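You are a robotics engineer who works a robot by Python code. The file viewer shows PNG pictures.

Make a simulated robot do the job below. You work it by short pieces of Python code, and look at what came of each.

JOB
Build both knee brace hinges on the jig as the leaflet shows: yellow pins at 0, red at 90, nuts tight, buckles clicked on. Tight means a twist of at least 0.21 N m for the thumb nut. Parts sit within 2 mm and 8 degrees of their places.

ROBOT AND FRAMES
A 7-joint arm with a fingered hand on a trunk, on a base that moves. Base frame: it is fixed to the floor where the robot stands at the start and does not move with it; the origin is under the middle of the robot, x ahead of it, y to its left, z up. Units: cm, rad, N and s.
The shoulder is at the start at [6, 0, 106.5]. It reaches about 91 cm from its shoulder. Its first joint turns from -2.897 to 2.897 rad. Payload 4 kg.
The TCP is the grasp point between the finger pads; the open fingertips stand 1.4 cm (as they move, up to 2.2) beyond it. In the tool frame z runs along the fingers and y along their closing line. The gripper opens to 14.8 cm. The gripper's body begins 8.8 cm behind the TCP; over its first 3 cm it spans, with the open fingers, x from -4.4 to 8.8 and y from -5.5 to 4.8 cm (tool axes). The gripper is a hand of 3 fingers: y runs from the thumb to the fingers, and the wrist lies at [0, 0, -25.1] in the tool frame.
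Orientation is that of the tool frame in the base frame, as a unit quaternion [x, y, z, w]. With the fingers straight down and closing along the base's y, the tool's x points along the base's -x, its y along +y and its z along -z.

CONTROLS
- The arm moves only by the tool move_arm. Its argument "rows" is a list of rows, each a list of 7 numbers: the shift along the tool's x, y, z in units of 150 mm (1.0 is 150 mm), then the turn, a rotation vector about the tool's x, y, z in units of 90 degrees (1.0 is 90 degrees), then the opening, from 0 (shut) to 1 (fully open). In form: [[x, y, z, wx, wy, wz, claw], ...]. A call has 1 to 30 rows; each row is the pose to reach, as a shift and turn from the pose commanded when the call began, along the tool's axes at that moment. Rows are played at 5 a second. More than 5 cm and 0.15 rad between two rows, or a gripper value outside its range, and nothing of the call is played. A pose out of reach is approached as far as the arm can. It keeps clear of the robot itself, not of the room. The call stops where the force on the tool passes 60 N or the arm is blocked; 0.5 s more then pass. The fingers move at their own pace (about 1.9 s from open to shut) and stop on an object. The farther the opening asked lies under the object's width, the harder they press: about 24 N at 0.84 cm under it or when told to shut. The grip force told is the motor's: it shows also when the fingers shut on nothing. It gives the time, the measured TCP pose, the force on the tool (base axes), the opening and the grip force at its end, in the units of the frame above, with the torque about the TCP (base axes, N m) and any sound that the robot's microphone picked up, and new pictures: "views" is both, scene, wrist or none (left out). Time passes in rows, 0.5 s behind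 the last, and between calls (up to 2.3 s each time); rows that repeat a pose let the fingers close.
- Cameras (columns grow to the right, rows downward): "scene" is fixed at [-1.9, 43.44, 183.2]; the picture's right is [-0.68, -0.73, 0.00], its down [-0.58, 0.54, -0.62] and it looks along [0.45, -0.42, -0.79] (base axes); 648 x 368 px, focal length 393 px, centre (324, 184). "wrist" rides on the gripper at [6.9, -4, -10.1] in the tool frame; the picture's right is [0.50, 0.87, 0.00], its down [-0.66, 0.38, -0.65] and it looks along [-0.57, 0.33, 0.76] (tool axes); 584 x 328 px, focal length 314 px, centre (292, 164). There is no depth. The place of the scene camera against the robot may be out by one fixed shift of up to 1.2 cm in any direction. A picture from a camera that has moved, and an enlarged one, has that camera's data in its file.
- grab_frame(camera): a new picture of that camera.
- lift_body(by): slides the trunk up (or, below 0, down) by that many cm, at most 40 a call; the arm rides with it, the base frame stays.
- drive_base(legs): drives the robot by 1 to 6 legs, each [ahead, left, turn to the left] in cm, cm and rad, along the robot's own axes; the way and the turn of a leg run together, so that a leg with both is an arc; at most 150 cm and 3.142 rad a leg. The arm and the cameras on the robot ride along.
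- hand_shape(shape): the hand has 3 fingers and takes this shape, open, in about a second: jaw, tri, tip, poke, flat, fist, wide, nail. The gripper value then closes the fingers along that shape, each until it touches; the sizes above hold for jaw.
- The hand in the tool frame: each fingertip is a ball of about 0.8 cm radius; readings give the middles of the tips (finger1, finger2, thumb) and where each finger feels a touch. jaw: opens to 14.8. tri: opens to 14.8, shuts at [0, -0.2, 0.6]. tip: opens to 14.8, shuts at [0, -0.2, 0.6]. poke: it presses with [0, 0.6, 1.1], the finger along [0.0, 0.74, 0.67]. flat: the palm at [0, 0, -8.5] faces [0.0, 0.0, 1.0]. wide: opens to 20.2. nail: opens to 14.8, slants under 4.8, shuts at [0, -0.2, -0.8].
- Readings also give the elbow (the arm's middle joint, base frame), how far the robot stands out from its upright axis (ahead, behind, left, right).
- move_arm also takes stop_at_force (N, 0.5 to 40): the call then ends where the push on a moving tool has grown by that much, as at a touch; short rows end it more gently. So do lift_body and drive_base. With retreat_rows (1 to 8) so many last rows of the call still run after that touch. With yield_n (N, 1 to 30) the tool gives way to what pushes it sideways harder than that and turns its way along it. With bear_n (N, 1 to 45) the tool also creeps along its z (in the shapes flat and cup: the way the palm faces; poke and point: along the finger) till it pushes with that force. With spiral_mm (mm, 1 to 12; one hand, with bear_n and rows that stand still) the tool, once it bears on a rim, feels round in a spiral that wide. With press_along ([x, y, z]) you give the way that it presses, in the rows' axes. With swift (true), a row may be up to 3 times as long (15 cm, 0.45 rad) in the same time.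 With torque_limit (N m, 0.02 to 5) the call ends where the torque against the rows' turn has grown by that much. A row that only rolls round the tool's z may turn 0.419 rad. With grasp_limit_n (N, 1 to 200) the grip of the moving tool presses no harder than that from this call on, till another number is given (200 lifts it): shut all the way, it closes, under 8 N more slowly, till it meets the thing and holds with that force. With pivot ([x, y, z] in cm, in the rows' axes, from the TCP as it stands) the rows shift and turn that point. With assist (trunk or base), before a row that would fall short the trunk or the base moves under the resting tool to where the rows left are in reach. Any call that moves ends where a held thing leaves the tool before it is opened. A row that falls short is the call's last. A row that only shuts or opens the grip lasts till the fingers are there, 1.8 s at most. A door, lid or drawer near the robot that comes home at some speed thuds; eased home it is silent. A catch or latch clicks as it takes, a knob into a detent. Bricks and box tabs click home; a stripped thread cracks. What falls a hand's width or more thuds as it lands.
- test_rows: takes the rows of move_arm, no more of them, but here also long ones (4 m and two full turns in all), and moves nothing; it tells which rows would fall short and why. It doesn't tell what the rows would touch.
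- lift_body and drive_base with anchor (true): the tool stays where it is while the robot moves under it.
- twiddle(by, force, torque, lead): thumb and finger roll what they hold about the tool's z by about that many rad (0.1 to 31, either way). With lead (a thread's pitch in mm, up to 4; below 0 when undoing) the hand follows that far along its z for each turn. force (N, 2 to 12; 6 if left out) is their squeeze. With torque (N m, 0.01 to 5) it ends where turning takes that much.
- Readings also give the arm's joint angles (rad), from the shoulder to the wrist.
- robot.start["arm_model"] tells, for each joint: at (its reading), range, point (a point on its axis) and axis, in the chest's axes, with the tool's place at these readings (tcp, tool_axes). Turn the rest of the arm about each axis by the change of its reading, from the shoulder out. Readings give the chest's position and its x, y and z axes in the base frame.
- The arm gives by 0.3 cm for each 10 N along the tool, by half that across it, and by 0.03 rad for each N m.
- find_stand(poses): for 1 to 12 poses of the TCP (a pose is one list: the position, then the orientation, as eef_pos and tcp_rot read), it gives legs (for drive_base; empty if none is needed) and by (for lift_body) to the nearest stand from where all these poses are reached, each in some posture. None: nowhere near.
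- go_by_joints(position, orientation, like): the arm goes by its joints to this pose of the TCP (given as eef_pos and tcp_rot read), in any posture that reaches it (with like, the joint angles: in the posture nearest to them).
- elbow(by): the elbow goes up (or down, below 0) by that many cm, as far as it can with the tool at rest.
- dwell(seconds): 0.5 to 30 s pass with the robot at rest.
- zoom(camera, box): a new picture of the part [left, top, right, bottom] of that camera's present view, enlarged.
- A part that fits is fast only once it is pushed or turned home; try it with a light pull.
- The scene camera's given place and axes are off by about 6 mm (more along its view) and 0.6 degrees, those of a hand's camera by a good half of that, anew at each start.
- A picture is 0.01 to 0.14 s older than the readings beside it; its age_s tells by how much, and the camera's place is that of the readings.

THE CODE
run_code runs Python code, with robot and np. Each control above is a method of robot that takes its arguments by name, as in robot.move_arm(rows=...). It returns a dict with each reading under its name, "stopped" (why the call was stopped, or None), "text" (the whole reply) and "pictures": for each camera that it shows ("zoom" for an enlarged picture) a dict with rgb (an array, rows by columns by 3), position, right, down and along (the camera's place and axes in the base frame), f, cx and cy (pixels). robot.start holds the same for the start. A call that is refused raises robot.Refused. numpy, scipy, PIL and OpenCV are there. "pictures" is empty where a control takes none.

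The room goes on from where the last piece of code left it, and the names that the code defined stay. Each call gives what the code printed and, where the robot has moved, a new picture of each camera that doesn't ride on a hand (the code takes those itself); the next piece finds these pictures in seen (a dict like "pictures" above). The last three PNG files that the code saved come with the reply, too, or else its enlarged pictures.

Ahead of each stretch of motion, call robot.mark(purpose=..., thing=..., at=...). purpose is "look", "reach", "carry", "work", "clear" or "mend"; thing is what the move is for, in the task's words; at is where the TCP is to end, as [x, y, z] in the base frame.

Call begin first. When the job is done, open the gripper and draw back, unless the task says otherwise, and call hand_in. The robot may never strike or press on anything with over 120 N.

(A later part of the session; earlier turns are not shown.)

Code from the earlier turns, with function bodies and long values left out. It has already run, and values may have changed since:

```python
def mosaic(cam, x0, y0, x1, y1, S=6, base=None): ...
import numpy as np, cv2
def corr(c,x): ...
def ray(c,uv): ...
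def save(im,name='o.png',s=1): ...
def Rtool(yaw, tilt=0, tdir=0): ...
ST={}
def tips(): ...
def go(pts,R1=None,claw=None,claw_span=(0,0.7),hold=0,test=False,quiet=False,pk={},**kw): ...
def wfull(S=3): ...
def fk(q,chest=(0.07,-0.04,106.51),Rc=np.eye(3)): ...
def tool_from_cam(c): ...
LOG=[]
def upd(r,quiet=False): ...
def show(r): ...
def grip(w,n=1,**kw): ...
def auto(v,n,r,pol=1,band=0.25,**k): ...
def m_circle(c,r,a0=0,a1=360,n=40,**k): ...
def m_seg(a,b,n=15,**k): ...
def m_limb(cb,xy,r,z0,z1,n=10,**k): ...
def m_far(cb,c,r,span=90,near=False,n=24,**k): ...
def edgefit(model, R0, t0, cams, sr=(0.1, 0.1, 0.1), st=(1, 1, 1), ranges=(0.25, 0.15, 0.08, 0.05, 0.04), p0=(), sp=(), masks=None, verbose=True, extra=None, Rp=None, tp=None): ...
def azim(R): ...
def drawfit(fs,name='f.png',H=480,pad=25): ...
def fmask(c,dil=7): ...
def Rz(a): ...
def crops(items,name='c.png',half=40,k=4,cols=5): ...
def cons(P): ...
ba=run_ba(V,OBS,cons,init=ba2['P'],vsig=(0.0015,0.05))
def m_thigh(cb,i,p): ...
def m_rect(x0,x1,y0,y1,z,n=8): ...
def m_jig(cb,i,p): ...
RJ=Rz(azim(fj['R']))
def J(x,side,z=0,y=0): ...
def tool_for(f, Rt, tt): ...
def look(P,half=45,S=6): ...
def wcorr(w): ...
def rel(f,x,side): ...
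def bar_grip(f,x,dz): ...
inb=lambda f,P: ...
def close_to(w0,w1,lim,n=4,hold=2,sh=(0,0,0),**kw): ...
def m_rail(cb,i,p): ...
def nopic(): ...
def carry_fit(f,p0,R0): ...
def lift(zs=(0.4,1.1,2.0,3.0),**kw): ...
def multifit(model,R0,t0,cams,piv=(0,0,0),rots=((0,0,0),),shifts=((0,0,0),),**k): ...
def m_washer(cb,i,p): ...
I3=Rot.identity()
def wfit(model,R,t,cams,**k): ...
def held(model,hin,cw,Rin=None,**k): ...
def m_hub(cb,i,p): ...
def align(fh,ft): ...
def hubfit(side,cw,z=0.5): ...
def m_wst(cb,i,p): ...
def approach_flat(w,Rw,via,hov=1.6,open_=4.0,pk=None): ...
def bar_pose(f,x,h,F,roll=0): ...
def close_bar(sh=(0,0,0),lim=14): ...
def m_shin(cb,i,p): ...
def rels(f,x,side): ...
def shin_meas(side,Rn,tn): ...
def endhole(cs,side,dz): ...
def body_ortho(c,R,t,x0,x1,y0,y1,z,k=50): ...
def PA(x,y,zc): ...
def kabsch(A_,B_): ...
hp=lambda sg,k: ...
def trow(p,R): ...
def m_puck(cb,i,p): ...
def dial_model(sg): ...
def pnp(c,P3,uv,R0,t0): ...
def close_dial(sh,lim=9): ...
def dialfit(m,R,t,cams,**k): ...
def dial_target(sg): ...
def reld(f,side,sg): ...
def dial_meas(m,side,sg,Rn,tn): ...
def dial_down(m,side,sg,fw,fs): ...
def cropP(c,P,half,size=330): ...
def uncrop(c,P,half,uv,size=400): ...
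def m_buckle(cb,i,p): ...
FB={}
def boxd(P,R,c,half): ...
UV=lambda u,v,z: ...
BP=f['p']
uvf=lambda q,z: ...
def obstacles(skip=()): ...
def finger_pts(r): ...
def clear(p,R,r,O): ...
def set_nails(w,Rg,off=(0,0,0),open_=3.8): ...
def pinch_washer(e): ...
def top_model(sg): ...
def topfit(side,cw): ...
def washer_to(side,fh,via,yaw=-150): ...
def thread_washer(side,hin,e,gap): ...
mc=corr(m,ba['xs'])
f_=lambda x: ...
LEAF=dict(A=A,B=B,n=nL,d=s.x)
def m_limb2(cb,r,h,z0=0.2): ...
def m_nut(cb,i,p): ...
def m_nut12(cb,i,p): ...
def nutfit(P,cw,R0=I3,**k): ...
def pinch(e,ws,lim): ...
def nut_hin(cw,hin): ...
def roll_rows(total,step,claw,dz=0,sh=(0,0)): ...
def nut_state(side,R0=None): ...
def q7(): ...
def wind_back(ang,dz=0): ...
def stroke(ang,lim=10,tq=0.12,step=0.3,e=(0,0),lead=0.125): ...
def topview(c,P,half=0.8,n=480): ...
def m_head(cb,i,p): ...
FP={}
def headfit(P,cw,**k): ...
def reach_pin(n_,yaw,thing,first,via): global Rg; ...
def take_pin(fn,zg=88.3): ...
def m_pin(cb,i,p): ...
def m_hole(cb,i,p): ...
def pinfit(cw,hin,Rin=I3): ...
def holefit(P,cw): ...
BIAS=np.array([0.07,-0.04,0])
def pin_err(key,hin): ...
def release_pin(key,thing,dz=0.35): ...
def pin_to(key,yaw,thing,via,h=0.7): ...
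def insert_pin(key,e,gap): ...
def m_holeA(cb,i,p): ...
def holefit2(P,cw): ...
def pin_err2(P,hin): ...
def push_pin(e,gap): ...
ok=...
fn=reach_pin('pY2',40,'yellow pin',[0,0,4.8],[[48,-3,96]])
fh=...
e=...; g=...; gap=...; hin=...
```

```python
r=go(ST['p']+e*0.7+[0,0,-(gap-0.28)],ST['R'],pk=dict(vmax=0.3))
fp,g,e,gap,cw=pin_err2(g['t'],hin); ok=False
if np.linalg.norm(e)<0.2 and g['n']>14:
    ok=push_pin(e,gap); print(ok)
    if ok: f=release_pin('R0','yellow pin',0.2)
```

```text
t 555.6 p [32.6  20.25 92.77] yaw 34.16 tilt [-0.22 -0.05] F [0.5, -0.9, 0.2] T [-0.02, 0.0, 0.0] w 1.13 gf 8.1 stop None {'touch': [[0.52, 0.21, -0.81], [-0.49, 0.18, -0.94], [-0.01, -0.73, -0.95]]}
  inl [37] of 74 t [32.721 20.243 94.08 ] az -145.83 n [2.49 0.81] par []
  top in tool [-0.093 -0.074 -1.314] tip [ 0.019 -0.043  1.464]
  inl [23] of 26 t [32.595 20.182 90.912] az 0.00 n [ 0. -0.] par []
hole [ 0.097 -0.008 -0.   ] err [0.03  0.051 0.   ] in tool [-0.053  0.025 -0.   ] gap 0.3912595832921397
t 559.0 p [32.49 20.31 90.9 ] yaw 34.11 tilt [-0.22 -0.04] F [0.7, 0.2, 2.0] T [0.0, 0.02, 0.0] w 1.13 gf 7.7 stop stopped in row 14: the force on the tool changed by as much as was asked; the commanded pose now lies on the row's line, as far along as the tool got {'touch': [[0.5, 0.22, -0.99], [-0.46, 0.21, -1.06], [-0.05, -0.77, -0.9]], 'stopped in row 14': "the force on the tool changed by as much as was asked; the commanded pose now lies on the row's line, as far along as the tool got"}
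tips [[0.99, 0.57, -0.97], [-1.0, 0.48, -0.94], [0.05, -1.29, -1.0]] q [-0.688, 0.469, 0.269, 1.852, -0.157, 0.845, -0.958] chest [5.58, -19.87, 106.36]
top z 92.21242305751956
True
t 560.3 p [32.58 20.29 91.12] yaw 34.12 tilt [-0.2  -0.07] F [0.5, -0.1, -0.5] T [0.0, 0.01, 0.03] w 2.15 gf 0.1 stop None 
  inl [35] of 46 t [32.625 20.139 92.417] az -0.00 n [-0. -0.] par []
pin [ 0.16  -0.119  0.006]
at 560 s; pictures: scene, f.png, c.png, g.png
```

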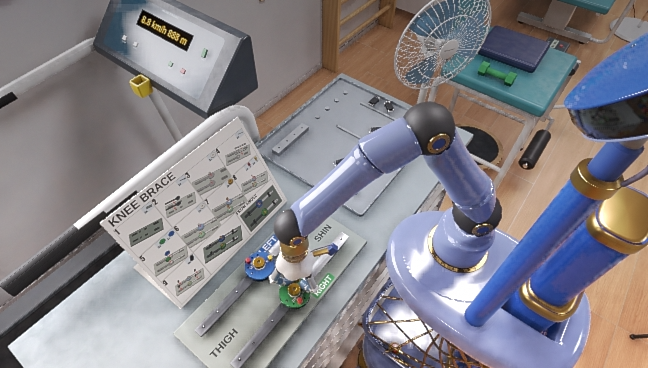

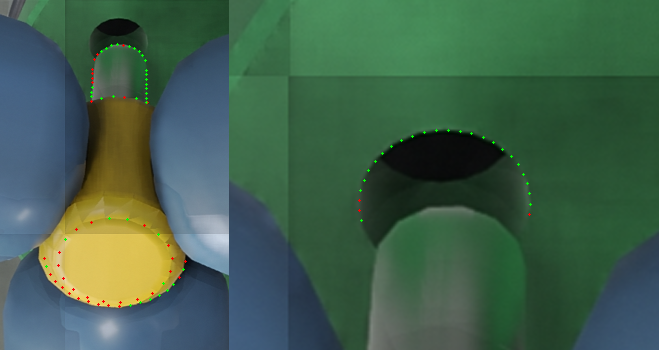

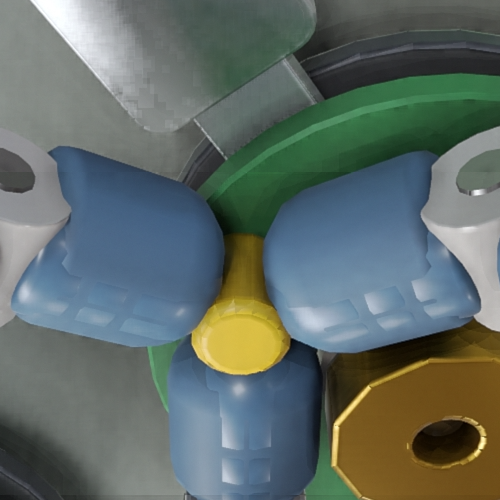

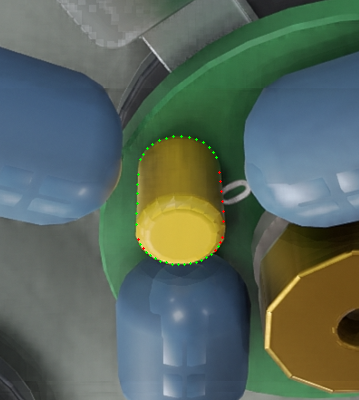

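```python
A,B,nL,dL=LEAF['A'],LEAF['B'],LEAF['n'],LEAF['d']
up=dL[0]*nL+[0,0,dL[1]]
def rect(c,O_,ex,ey,w,h,k):
    X,Y=np.meshgrid(np.arange(int(w*k))/k,np.arange(int(h*k))/k); Q=(O_+X[...,None]*ex+Y[...,None]*ey).reshape(-1,3)
    d=Q-np.array(c['position']); zc=d@np.array(c['along']); u=c['cx']+c['f']*(d@np.array(c['right']))/zc; v=c['cy']+c['f']*(d@np.array(c['down']))/zc
    return cv2.remap(c['rgb'],u.reshape(X.shape).astype(np.float32),v.reshape(X.shape).astype(np.float32),cv2.INTER_CUBIC)
ex=(B-A)/np.linalg.norm(B-A); ey=-up/np.linalg.norm(up)
im=rect(mc,A-ey*10.5,ex,ey,41.7,10.5,42); save(((im/255.)**0.75*255).astype(np.uint8),'a.png',1)
cj=corr(mosaic('scene',170,190,380,368,S=6),ba['xs'])
ims=[]
for side in 'LR':
    for z_,x0 in ((0.5,21),(1.4,-4)):
        ims.append(rect(cj,J(x0,side,z_,-2.5),-RJ.apply([1,0,0]),RJ.apply([0,1,0]),17,5,50))
save(np.vstack([np.hstack(ims[:2]),np.hstack(ims[2:])]),'b.png',1)
ct=corr(mosaic('scene',320,85,410,180,S=6),ba['xs'])
save(np.hstack([cropP(ct,FB[n]['t'],3.5,420) for n in FB]),'c.png',1)
print(BP,{n:(FB[n]['t'],azim(FB[n]['R'])) for n in FB})
```

```text
[ 1.701  1.195  1.356  1.438  2.604 -0.403  1.071  0.157] {'b1': (array([ 55.733, -17.971,  87.924]), np.float64(-110.01940968649497)), 'b2': (array([ 58.237, -37.511,  87.924]), np.float64(-126.40178003883359)), 'b3': (array([ 63.696, -50.146,  87.924]), np.float64(152.5829987222914)), 'b4': (array([ 69.674, -48.359,  87.924]), np.float64(-83.85457370913606))}
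at 560 s; pictures: a.png, b.png, c.png
```

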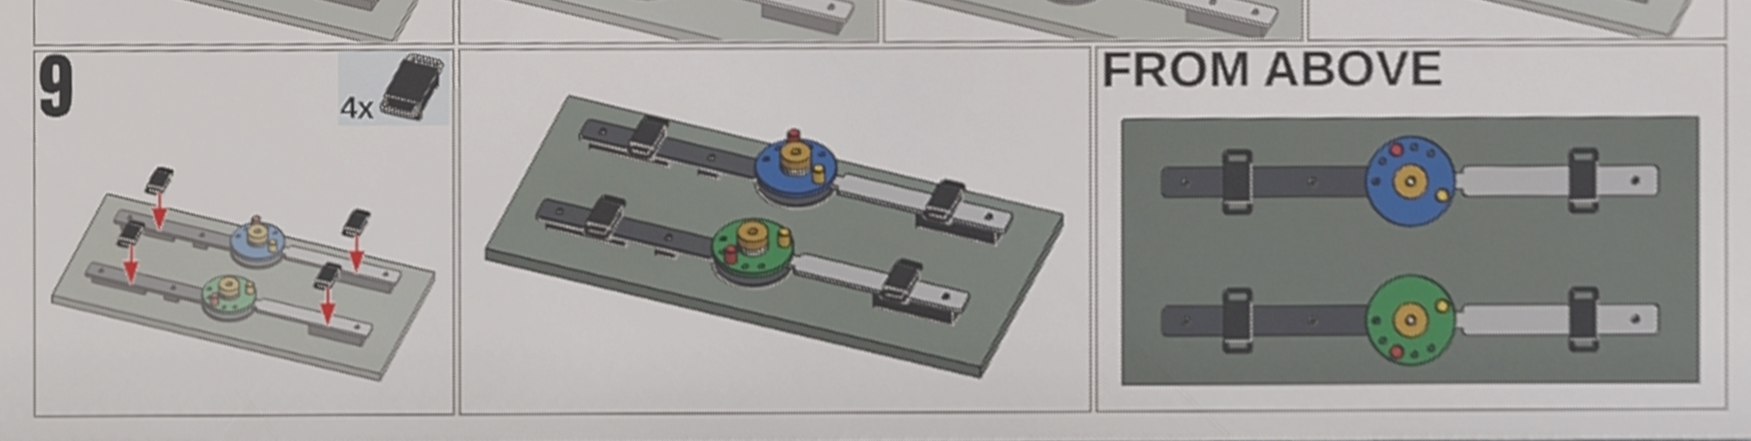

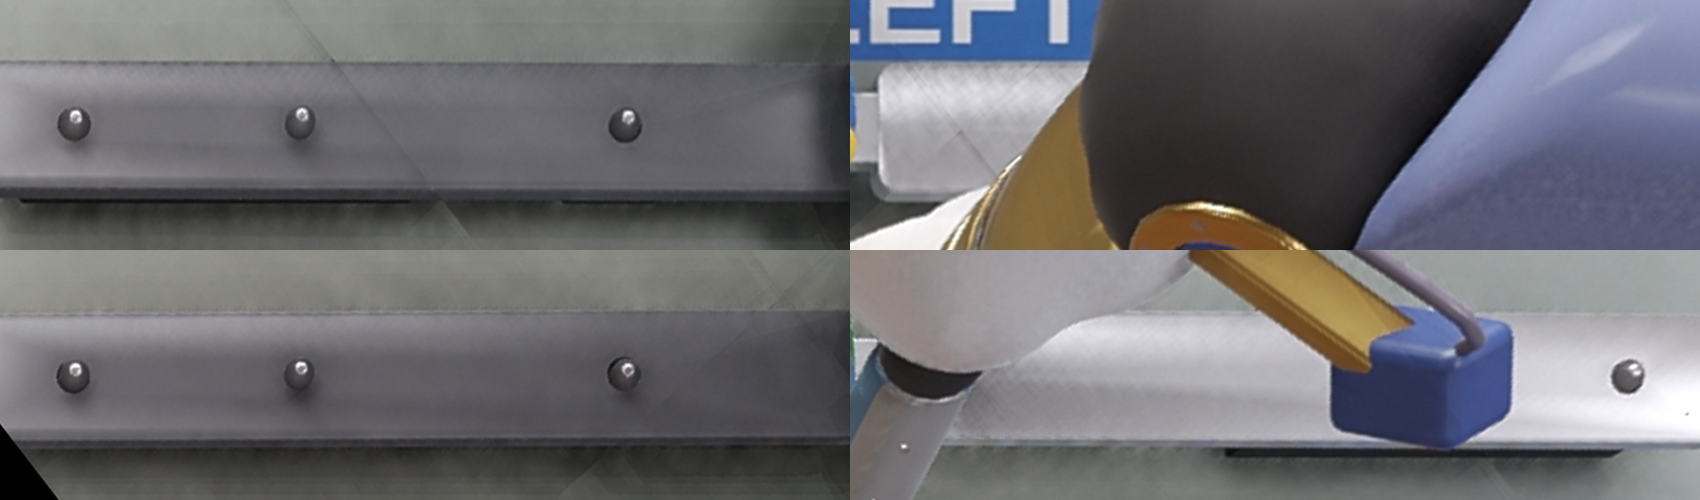

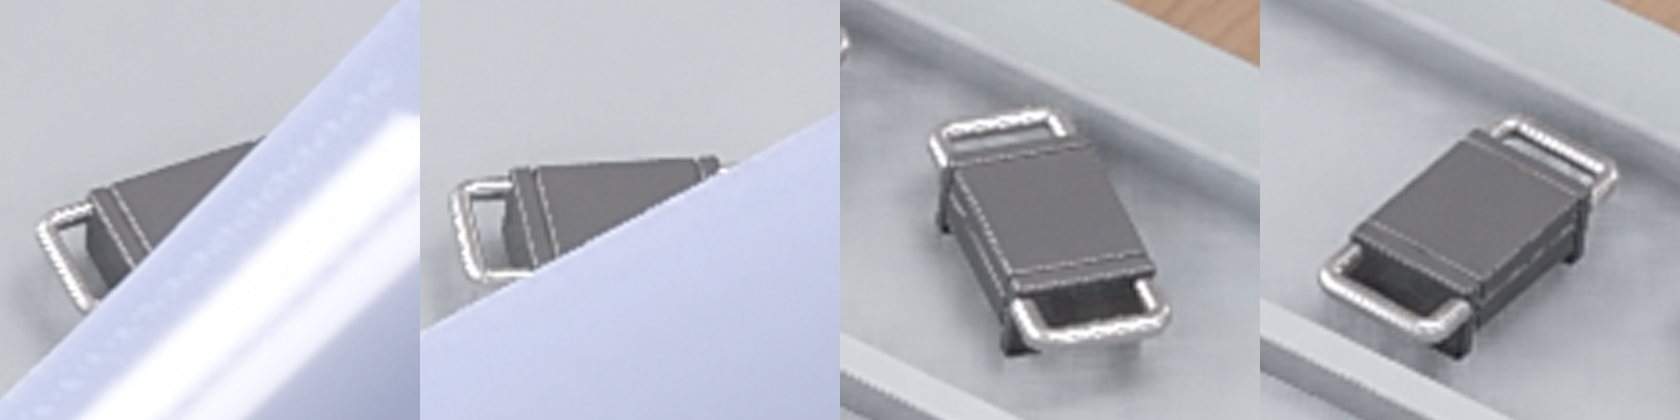

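```python
for k in ['W2','W3','W4','W5','W6','W7','W8','W9','W10','W11','cwA','cwB']:
    c=globals()[k]; print(k,np.array(c.get('tips')).round(2).tolist() if c.get('tips') is not None else None,np.round(c['tp'],1))
print(len(LOG))
save(np.vstack([np.hstack([cv2.resize(globals()[k]['rgb'],(876,492)) for k in ks]) for ks in (('W3','W4'),('W7','W9'))]),'a.png',1)
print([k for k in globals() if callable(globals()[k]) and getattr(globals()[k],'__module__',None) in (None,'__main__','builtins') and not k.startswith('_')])
print(robot.start['arm_model'].keys() if isinstance(robot.start['arm_model'],dict) else type(robot.start['arm_model']))
```

```text
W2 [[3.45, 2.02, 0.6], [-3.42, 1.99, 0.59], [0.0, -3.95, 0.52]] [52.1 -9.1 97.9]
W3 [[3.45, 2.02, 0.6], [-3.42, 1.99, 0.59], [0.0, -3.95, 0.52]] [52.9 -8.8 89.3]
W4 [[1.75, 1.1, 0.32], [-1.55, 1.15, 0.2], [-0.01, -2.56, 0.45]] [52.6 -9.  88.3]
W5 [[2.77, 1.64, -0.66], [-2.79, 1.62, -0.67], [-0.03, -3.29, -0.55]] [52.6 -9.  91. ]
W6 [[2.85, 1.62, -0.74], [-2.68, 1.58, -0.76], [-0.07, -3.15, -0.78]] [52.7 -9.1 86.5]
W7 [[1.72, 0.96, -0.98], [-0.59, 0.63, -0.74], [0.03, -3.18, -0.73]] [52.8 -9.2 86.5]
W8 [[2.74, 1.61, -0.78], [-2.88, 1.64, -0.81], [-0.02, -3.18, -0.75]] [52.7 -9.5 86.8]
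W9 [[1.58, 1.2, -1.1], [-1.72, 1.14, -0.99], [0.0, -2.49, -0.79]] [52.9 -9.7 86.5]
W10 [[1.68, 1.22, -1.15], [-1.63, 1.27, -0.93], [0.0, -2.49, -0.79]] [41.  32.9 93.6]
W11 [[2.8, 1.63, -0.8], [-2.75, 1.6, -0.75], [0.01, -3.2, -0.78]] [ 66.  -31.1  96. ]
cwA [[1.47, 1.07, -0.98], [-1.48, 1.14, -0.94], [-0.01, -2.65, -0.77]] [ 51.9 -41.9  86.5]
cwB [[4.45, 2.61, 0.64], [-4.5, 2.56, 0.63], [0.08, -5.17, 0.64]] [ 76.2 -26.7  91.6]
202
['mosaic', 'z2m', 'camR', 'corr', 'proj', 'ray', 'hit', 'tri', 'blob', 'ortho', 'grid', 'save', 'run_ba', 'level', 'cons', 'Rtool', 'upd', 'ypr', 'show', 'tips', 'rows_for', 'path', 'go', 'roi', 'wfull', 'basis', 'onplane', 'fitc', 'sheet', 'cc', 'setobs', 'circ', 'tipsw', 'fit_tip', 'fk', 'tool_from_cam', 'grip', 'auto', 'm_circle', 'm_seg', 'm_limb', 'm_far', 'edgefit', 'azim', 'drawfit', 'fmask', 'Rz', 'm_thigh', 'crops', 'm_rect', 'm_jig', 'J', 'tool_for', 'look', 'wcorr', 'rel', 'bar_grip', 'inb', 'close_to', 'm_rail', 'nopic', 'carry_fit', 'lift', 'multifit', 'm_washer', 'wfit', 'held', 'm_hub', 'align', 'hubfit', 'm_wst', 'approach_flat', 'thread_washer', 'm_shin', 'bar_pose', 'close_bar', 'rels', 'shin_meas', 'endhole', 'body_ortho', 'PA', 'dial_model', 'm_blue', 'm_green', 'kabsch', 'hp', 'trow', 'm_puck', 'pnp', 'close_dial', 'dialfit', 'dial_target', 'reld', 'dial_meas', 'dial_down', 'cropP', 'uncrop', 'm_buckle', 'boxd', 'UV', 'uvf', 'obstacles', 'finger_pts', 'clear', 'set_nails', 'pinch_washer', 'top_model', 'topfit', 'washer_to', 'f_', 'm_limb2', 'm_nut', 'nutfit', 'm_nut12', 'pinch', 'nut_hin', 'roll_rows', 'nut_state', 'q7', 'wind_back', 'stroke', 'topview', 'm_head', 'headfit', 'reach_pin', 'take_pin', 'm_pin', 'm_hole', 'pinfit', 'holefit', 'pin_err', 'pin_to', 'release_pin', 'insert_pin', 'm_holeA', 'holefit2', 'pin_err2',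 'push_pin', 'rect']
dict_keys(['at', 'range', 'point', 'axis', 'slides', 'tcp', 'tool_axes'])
at 560 s; pictures: a.png
```

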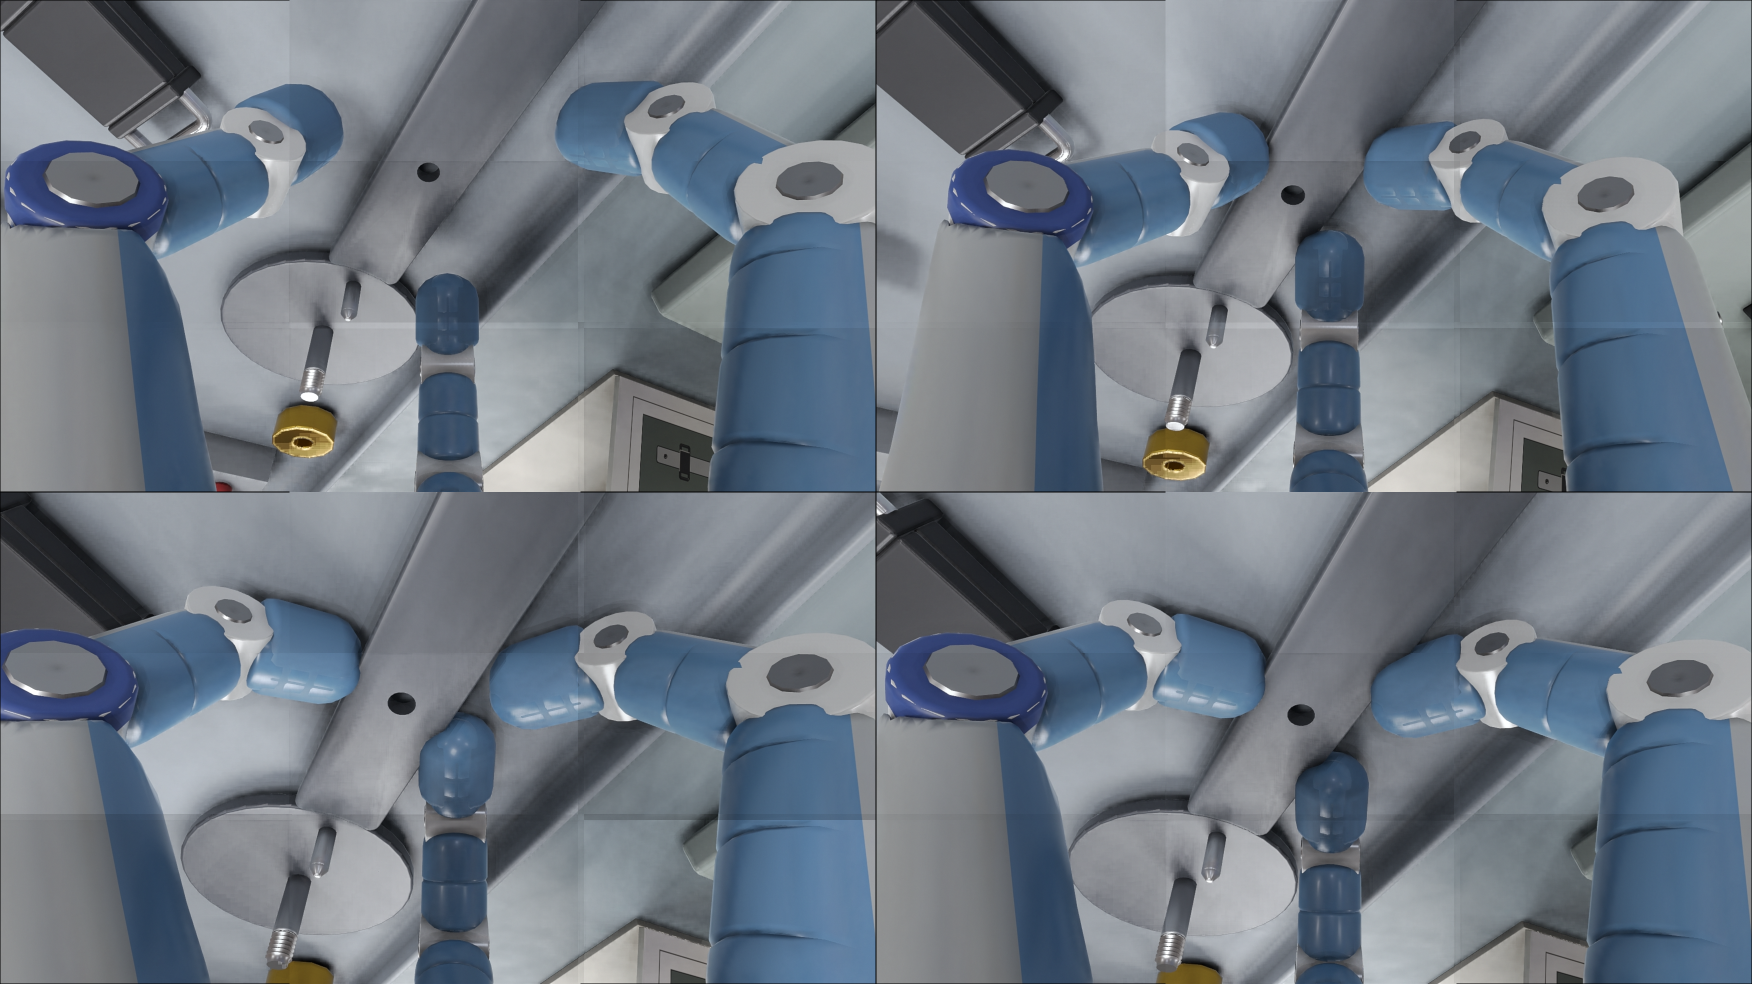

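```python
def knuckle(c,px,azf,side):
    cw=wcorr(c); tR=cw['tR']; tp=cw['tp']
    o=tR.inv().apply(np.array(cw['position'])-tp); d=tR.inv().apply(ray(cw,np.array(px,float)) if False else (np.array(cw['along'])+np.array(cw['right'])*(px[0]-cw['cx'])/cw['f']+np.array(cw['down'])*(px[1]-cw['cy'])/cw['f']))
    a=np.radians(azf); er=np.array([np.cos(a),np.sin(a),0]); n=np.array([-np.sin(a),np.cos(a),0]); s=np.sign(o@n)*side
    t=(s-o@n)/(d@n); P=o+t*d; return round(P@er,2),round(P[2],2)
for nm,k1,k2 in (('W3',((265,132),(92,178)),((667,106),(810,180))),('W4',((319,155),(150,185)),((590,140),(730,192))),('W9',((268,130),(97,178)),((616,143),(806,184)))):
    c=globals()[nm]; T=np.array(c['tips'])
    print(nm,'thumb tip',np.hypot(*T[2,:2]).round(2),T[2,2],[knuckle(c,np.array(p)*2,270,s) for p,s in zip(k1,(0.85,1.05))],'| f1 tip',np.hypot(*T[0,:2]).round(2),T[0,2],[knuckle(c,np.array(p)*2,30,s) for p,s in zip(k2,(0.85,1.05))])
nopic()
```

```text
W3 thumb tip 3.95 0.52 [(np.float64(4.76), np.float64(-1.49)), (np.float64(6.3), np.float64(-4.6))] | f1 tip 4.0 0.6 [(np.float64(5.41), np.float64(-1.11)), (np.float64(6.09), np.float64(-4.58))]
W4 thumb tip 2.56 0.45 [(np.float64(3.65), np.float64(-1.43)), (np.float64(5.69), np.float64(-4.31))] | f1 tip 2.07 0.32 [(np.float64(3.85), np.float64(-1.04)), (np.float64(5.23), np.float64(-4.23))]
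W9 thumb tip 2.49 -0.79 [(np.float64(4.73), np.float64(-1.37)), (np.float64(6.25), np.float64(-4.56))] | f1 tip 1.98 -1.1 [(np.float64(4.26), np.float64(-1.54)), (np.float64(6.02), np.float64(-4.62))]
at 560 s; pictures: none, as the robot has not moved
```

```python
def bfit(f0,cw,**k):
    k.setdefault('st',(0.4,0.4,0.003)); k.setdefault('sr',(0.002,0.002,0.08))
    return wfit(m_buckle,f0['R'],f0['t'],[cw],shifts=[(0,0,0),(0.15,0,0),(-0.15,0,0),(0,0.15,0),(0,-0.15,0)],ranges=(0.2,0.12,0.06,0.04),**k)
def bpose(f,yaw0,off=1.25):
    a=azim(f['R'])-90; yaw=a+180*round((yaw0-a)/180); R=Rtool(yaw); return f['t']*[1,1,0]-R.apply([0,off,0]),R,yaw
t,Rg,yaw=bpose(FB['b1'],-20); print(t,yaw)
robot.mark(purpose='reach',thing='buckle',at=list(t+[0,0,88.0]))
p=ST['p'].copy(); r=go([p+[0,0,3],p+[0.8,-3,6]],ST['R'],pk=dict(vmax=2.5,round_r=2))
r=upd(robot.hand_shape(shape='tip')); ST['claw']=1.0; tips()
r=go([t+[-1,3,94.5],t+[0,0,89.9]],Rg,claw=3.9/14.8,claw_span=(0,0.7),pk=dict(vmax=3.6,round_r=3),hold=1); tips()
cw=wcorr(wfull()); fb=bfit(FB['b1'],cw); print(fb['t']-FB['b1']['t'],ST['R'].inv().apply(fb['t']-ST['p']))
drawfit([fb],H=600,pad=150)
```

```text
[ 55.305 -19.145   0.   ] -20.019409686494953
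t 561.8 p [33.35 17.21 97.14] yaw 34.12 tilt [-0.21 -0.05] F [0.0, -0.1, -0.2] T [0.01, 0.03, -0.03] w 2.19 gf 0.1 stop None 
t 562.7 p [33.36 17.22 97.14] yaw 34.11 tilt [-0.21 -0.06] F [-0.3, 0.6, -0.5] T [0.02, 0.0, 0.01] w 14.1 gf 0.0 stop None 
tips [[6.92, 4.06, 0.72], [-6.97, 3.98, 0.64], [-0.02, -7.94, 0.65]] q [-0.607, 0.312, 0.288, 1.871, -0.103, 0.976, -1.052] chest [5.58, -19.87, 106.36]
t 566.2 p [ 55.29 -19.14  89.97] yaw -20.19 tilt [-0.03 -0.01] F [-0.8, 0.2, 0.3] T [0.02, 0.01, -0.04] w 4.01 gf 0.0 stop None 
tips [[2.46, 1.38, 0.64], [-2.38, 1.36, 0.59], [-0.01, -2.81, 0.53]] q [0.084, 0.461, -0.119, 1.887, 0.073, 0.799, -1.286] chest [5.59, -19.88, 106.37]
  inl [62] of 118 t [ 55.776 -18.02   87.925] az -110.21 n [-0.03 -0.02] par []
[ 0.043 -0.049  0.001] [-0.071  1.223  2.04 ]
at 566 s; pictures: scene, f.png
```

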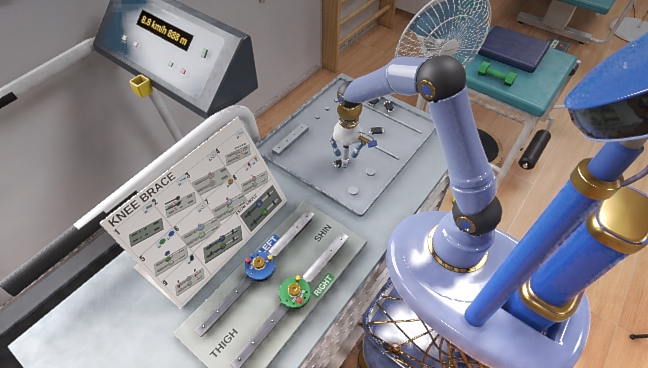

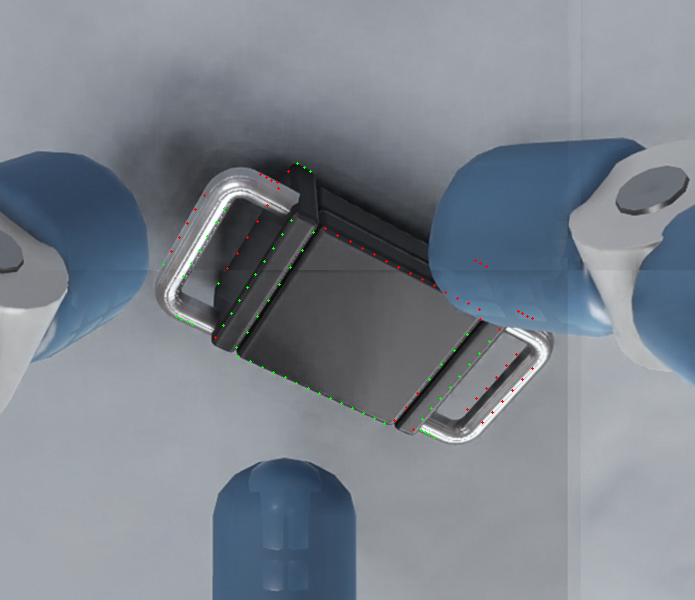

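```python
t,Rg,yaw=bpose(fb,-20); t=ST['p']*[1,1,0]+0.85*(t-ST['p']*[1,1,0])
r=go([t+[0,0,89.3],t+[0,0,88.02]],Rg,pk=dict(vmax=0.6,round_r=0.2),stop_at_force=3); tips()
cw=wcorr(wfull()); fb=bfit(fb,cw); e=ST['R'].inv().apply(fb['t']-ST['p']); print(e)
if abs(ST['p'][2]-88.02)<0.25:
    s=np.array([e[0],e[1]-1.25,0])*0.7/15
    r=upd(robot.move_arm(rows=[[*s,0,0,0,w_/14.8] for w_ in (3.5,3.2,2.95,2.7,2.7,2.7)],grasp_limit_n=8)); ST['claw']=2.7/14.8; tips()
cw=wcorr(wfull()); fb2=bfit(fb,cw,sr=(0.03,0.03,0.08),st=(0.3,0.3,0.05)); print(ST['R'].inv().apply(fb2['t']-ST['p']))
drawfit([fb,fb2],H=500,pad=100)
```

```text
t 568.3 p [ 55.29 -19.28  87.92] yaw -20.04 tilt [0.   0.02] F [0.1, 0.5, 0.4] T [0.0, 0.04, -0.01] w 4.0 gf 0.0 stop stopped in row 6: the force on the tool changed by as much as was asked; the commanded pose now lies on the row's line, as far along as the tool got {'touch': [[2.24, 1.41, 1.46], None, None], 'stopped in row 6': "the force on the tool changed by as much as was asked; the commanded pose now lies on the row's line, as far along as the tool got"}
tips [[2.46, 1.38, 0.64], [-2.38, 1.36, 0.59], [-0.01, -2.81, 0.53]] q [0.065, 0.499, -0.148, 1.901, 0.103, 0.749, -1.316] chest [5.59, -19.88, 106.36]
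  inl [47] of 118 t [ 55.734 -18.025  87.925] az -111.24 n [-0.03 -0.01] par []
[ 0.009  1.329 -0.004]
t 570.1 p [ 55.4  -19.16  87.94] yaw -20.02 tilt [ 0.03 -0.15] F [-0.6, 0.3, -0.8] T [-0.02, 0.01, 0.05] w 3.29 gf 7.7 stop None {'mean force': [-0.12, 0.19, -0.14], 'touch': [[1.15, 1.0, 0.35], [-1.23, 0.95, 0.38], [-0.01, -1.44, 0.2]]}
tips [[1.78, 0.92, 0.44], [-1.77, 1.08, 0.42], [0.06, -2.03, 0.42]] q [0.063, 0.501, -0.148, 1.899, 0.103, 0.749, -1.314] chest [5.59, -19.88, 106.36]
  inl [53] of 118 t [ 55.902 -17.968  87.899] az -109.51 n [1.1 0.5] par []
[-0.066  1.291  0.042]
at 570 s; pictures: scene, f.png
```

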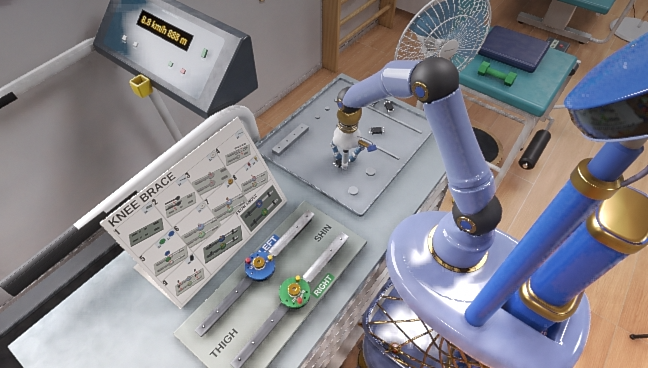

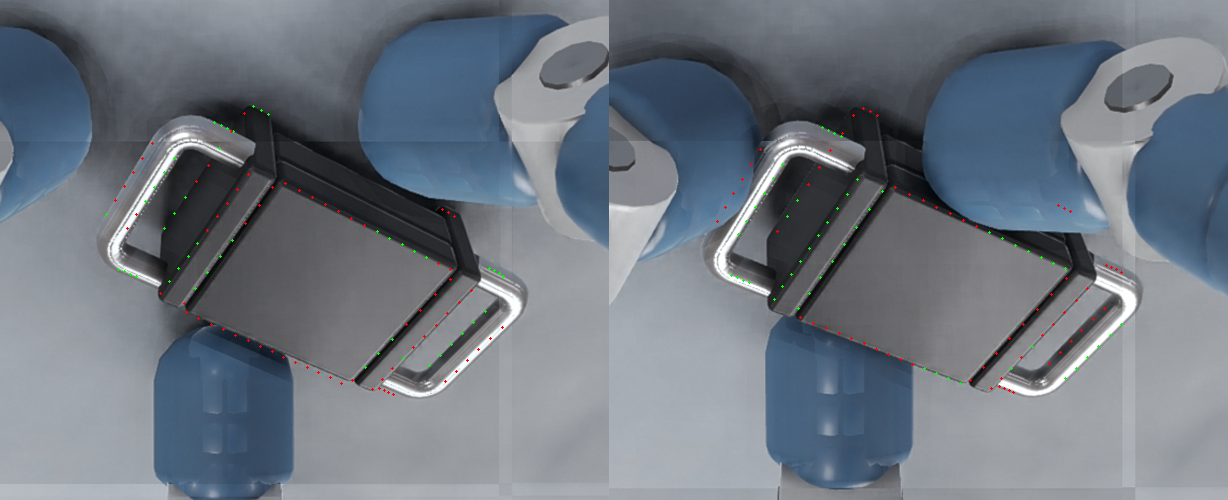

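```python
ST['claw']=0; r=lift((0.0,0.3,0.8,1.5,2.3))
def bheld(cw,hb,**k):
    k.setdefault('sr',(0.05,0.05,0.05)); k.setdefault('st',(0.2,0.2,0.08))
    f=wfit(m_buckle,ST['R']*hb[0],ST['p']+ST['R'].apply(hb[1]),[cw],shifts=[ST['R'].apply(s) for s in ((0,0,0),(0.1,0,0),(-0.1,0,0),(0,0.1,0),(0,-0.1,0))],ranges=(0.15,0.1,0.06,0.04),**k)
    f['hb']=(ST['R'].inv()*f['R'],ST['R'].inv().apply(f['t']-ST['p'])); print('  in tool',f['hb'][1]); return f
hb=(ST['R'].inv()*fb2['R'],np.array([-0.06,1.29,0.04]))
cw=wcorr(wfull()); fh=bheld(cw,hb); hb=fh['hb']
drawfit([fh],H=600,pad=100)
```

```text
t 571.6 p [ 55.31 -19.13  90.25] yaw -20.09 tilt [ 0.11 -0.06] F [-0.4, -0.1, -1.3] T [0.0, -0.01, -0.01] w 3.28 gf 7.8 stop None {'touch': [[1.1, 1.03, 0.38], [-1.24, 1.0, 0.37], [0.01, -1.43, 0.22]]}
tips [[1.79, 0.94, 0.4], [-1.77, 1.08, 0.42], [0.06, -2.03, 0.42]] q [0.058, 0.456, -0.152, 1.885, 0.091, 0.806, -1.304] chest [5.6, -19.88, 106.36]
  inl [61] of 118 t [ 55.849 -17.933  90.223] az -109.30 n [1.47 2.41] par []
  in tool [-0.092  1.31   0.03 ]
at 572 s; pictures: scene, f.png
```

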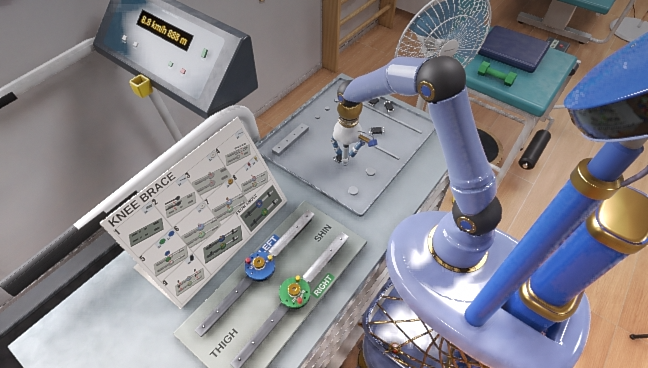

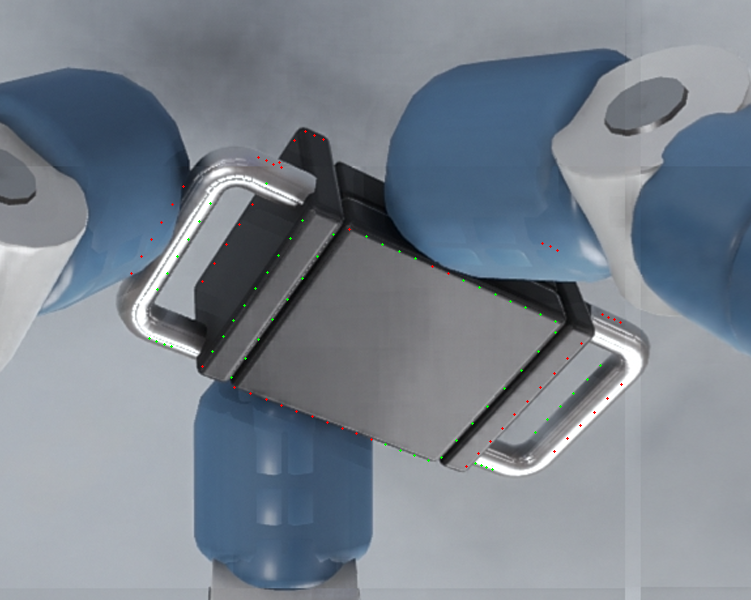

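```python
STUD={'LT':J(15,'L',0.5),'RT':J(15,'R',0.5),'LS':J(-15,'L',1.4),'RS':J(-15,'R',1.4)}
def m_bar(sgn):
    def m(cb,i,p):
        out=[m_seg([-5.5,s*1.24,0],[5.5,s*1.24,0],44) for s in (1,-1)]
        out.append(m_far(cb,[sgn*4.5,0,0],0.33,100,near=True,n=16))
        out.append(m_far(cb,[0,0,0],0.29,90,near=True,n=14))
        return out
    return m
def place_pose(key,hb,h,yaw0):
    # tool pose with the buckle's top h above the bar, long axis across the bar
    a=azim(Rtool(0)*hb[0]); az=azim(RJ)-90; yaw=az-a; yaw+=180*round((yaw0-yaw)/180); R=Rtool(yaw)
    return STUD[key]+[0,0,h]-R.apply(hb[1]),R,yaw
pt,Rp,yaw=place_pose('LT',hb,1.45+1.3,-80); print(pt,yaw,trow(pt,Rp),trow(pt+[0,0,-2],Rp))
robot.mark(purpose='carry',thing='buckle',at=list(pt-[0,0,1.7]))
p=ST['p'].copy()
r=go([p+[-1,2,3.5],[43,2,96.5],pt+[0.8,-6,4.3],pt],Rp,pk=dict(vmax=3.6,round_r=4,rot_span=(0,0.8)),hold=1); tips()
cw,cs=look(STUD['LT'],half=26); fh=bheld(cw,hb)
drawfit([fh],H=500,pad=100); save(cw['rgb'],'c.png',0.7); save(cs['rgb'],'s.png',2)
```

```text
[38.703 39.479 92.212] -80.82367567604845 every row is in reach every row is in reach
t 576.3 p [38.74 39.43 92.13] yaw -80.83 tilt [ 0.05 -0.08] F [0.8, 0.0, 0.4] T [0.02, 0.01, -0.01] w 3.21 gf 8.1 stop None {'touch': [[1.19, 1.12, 0.42], [-1.18, 1.11, 0.4], [-0.04, -1.29, 0.15]]}
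tips [[1.77, 1.19, 0.35], [-1.81, 1.07, 0.42], [-0.06, -1.87, 0.38]] q [-0.976, 1.119, -0.059, 0.586, 0.054, 1.438, 0.958] chest [5.58, -19.88, 106.36]
  inl [72] of 118 t [40.099 39.654 92.182] az -170.80 n [4.75 0.57] par []
  in tool [ 0.007  1.376 -0.051]
at 576 s; pictures: scene, f.png, c.png, s.png
```

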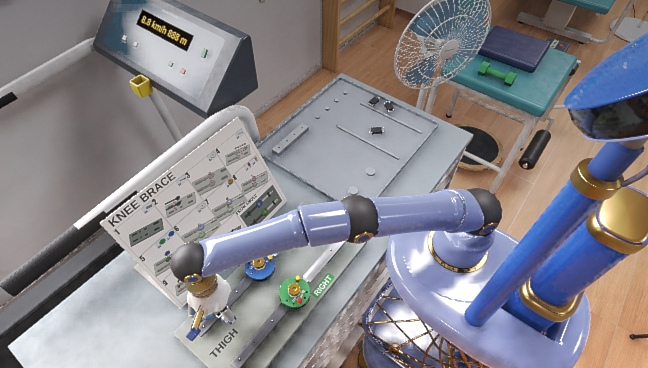

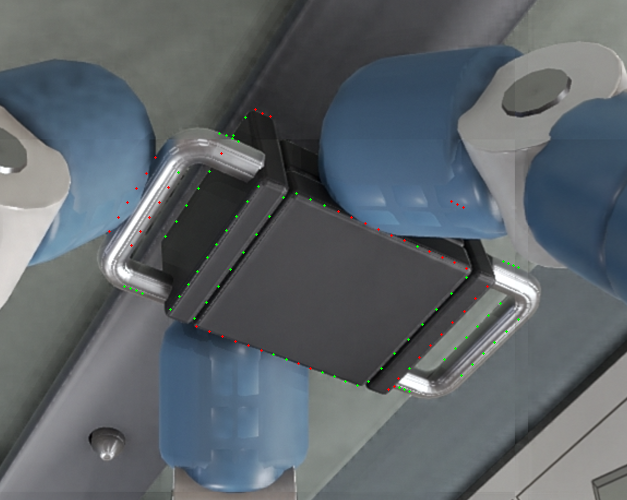

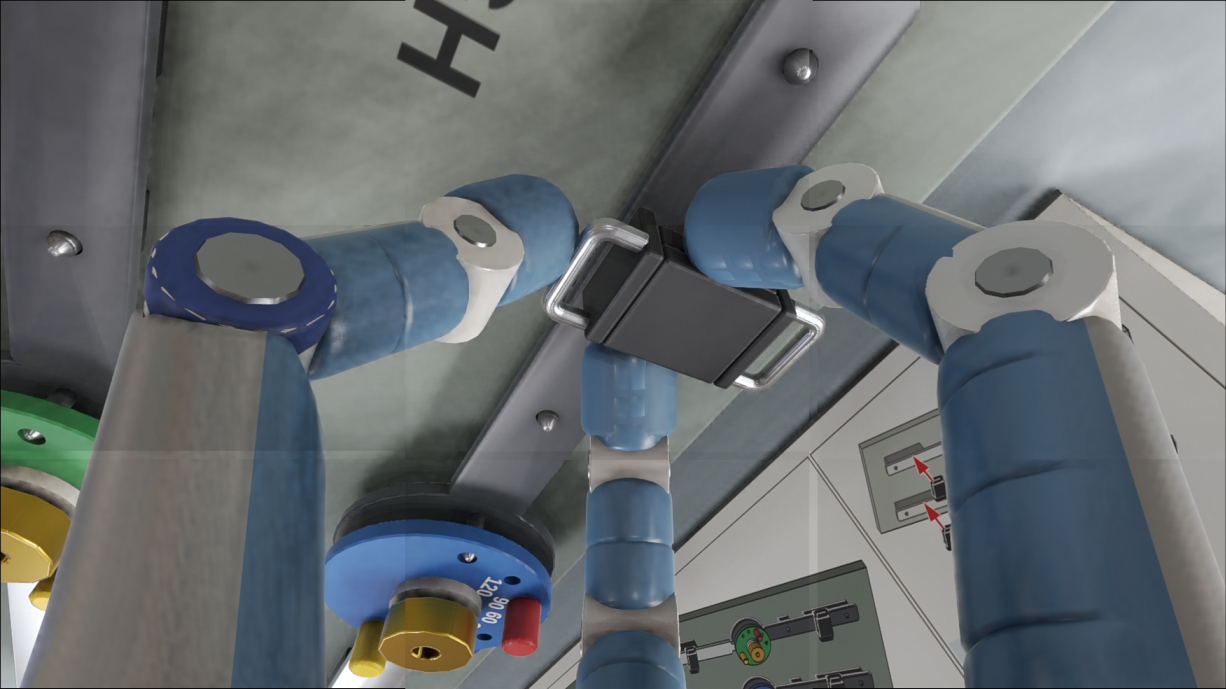

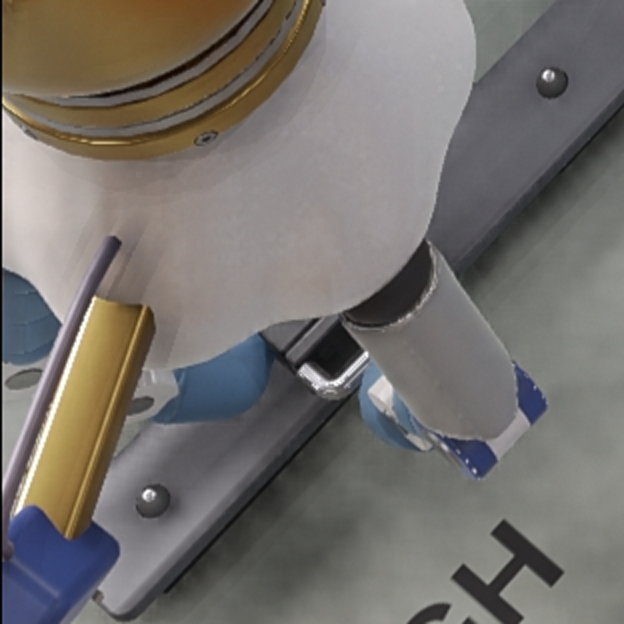

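```python
def m_barT(cb,i,p):
    out=[m_seg([-9,s*1.23,0],[6,s*1.23,0],60) for s in (1,-1)]
    out+= [m_far(cb,[x,0,0],0.33,115,near=True,n=24) for x in (4.5,-6.5)]
    return out
def barfit(key,cw,model):
    f=wfit(model,RJ,STUD[key],[cw],sr=(0.002,0.002,0.006),st=(0.3,0.3,0.15),shifts=[(0,0,0),(0.15,0,0),(-0.15,0,0),(0,0.15,0),(0,-0.15,0)],ranges=(0.15,0.1,0.06,0.04)); print('  stud shift',f['t']-STUD[key]); return f
cw=wcorr(wfull(6)); fh=bheld(cw,fh['hb']); fs=barfit('LT',cw,m_barT)
def b_err(fh,fs,d=1.0):
    u=fh['t']+fh['R'].apply([0,0,-d]); e=RJ.inv().apply(fs['t']-u); print('err jig',e,'daz',(azim(fs['R'])-90-azim(fh['R'])+90)%180-90,'tilt jig',np.degrees(RJ.inv().apply(fh['R'].apply([0,0,1]))[:2])); return e
b_err(fh,fs)
drawfit([fh,fs],H=600,pad=40)
```

```text
inl [66] of 118 t [40.089 39.668 92.207] az -170.86 n [4.98 0.64] par []
  in tool [ 0.022  1.368 -0.076]
  inl [56] of 168 t [39.837 39.599 89.442] az 99.97 n [0.   0.04] par []
  stud shift [-0.174  0.002  0.011]
err jig [-0.028  0.173 -1.769] daz 0.8318266002873997 tilt jig [-0.237 -5.015]
at 576 s; pictures: f.png
```

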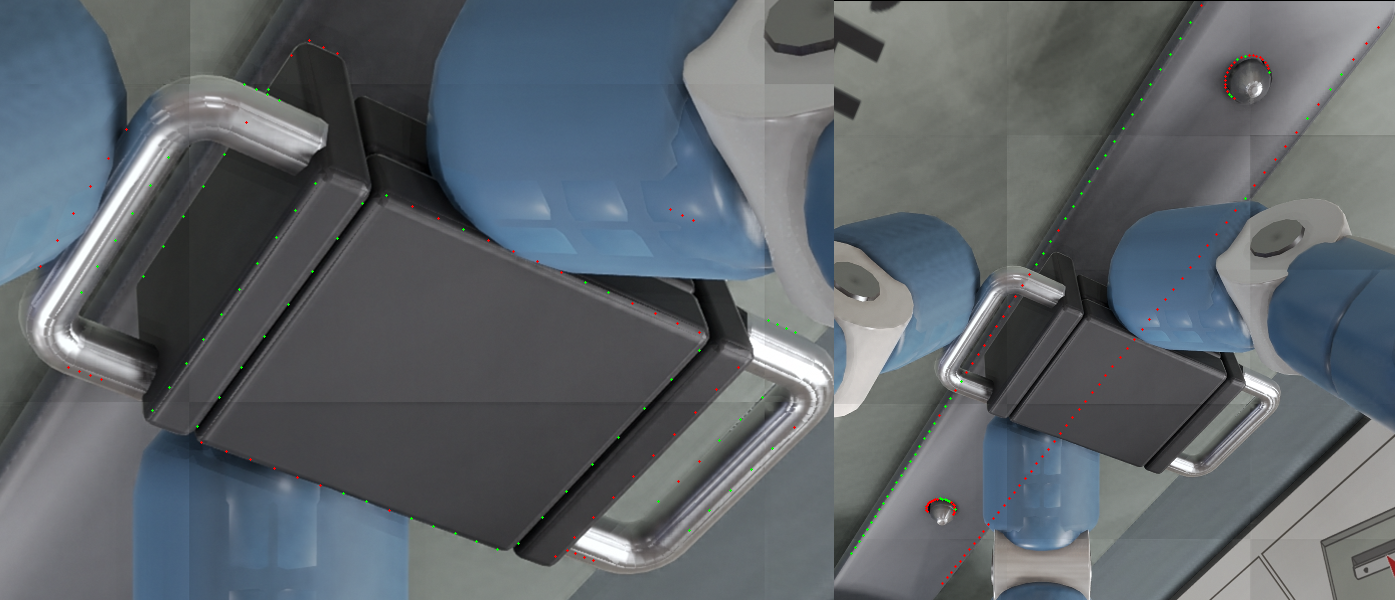

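```python
def barview(key,cw,xs=(4.5,0,-6.5),k=110,h=1.7):
    ims=[]
    for x in xs:
        im=rect(cw,STUD[key]+RJ.apply([x+h,-h,0]),-RJ.apply([1,0,0]),RJ.apply([0,1,0]),2*h,2*h,k); im=((im/255.)**0.7*255).astype(np.uint8).copy(); c=int(h*k)
        for y in (-1.25,1.25): cv2.line(im,(0,int(c+y*k)),(40,int(c+y*k)),(255,0,0),1); cv2.line(im,(2*c-40,int(c+y*k)),(2*c,int(c+y*k)),(255,0,0),1)
        for a in range(0,360,20): cv2.circle(im,(int(c+0.33*k*np.cos(np.radians(a))),int(c+0.33*k*np.sin(np.radians(a)))),1,(0,255,0),-1)
        ims.append(im)
    save(np.hstack(ims),'a.png',1.4)
barview('LT',cw)
def m_barT(cb,i,p):
    s=np.sign(cb[1]); out=[m_seg([-9,-s*1.23,-0.02],[6,-s*1.23,-0.02],60),m_seg([-9,s*1.23,-0.48],[6,s*1.23,-0.48],60)]
    out+= [m_far(cb,[x,0,0],0.33,115,near=True,n=24) for x in (4.5,-6.5)]
    return out
fs=barfit('LT',cw,m_barT); b_err(fh,fs); drawfit([fs],H=800,pad=40)
```

```text
inl [75] of 168 t [40.047 39.398 89.331] az 99.92 n [0.01 0.05] par []
  stud shift [ 0.037 -0.199 -0.1  ]
err jig [-0.263  0.    -1.88 ] daz 0.7777171983468065 tilt jig [-0.237 -5.015]
at 576 s; pictures: a.png, f.png
```

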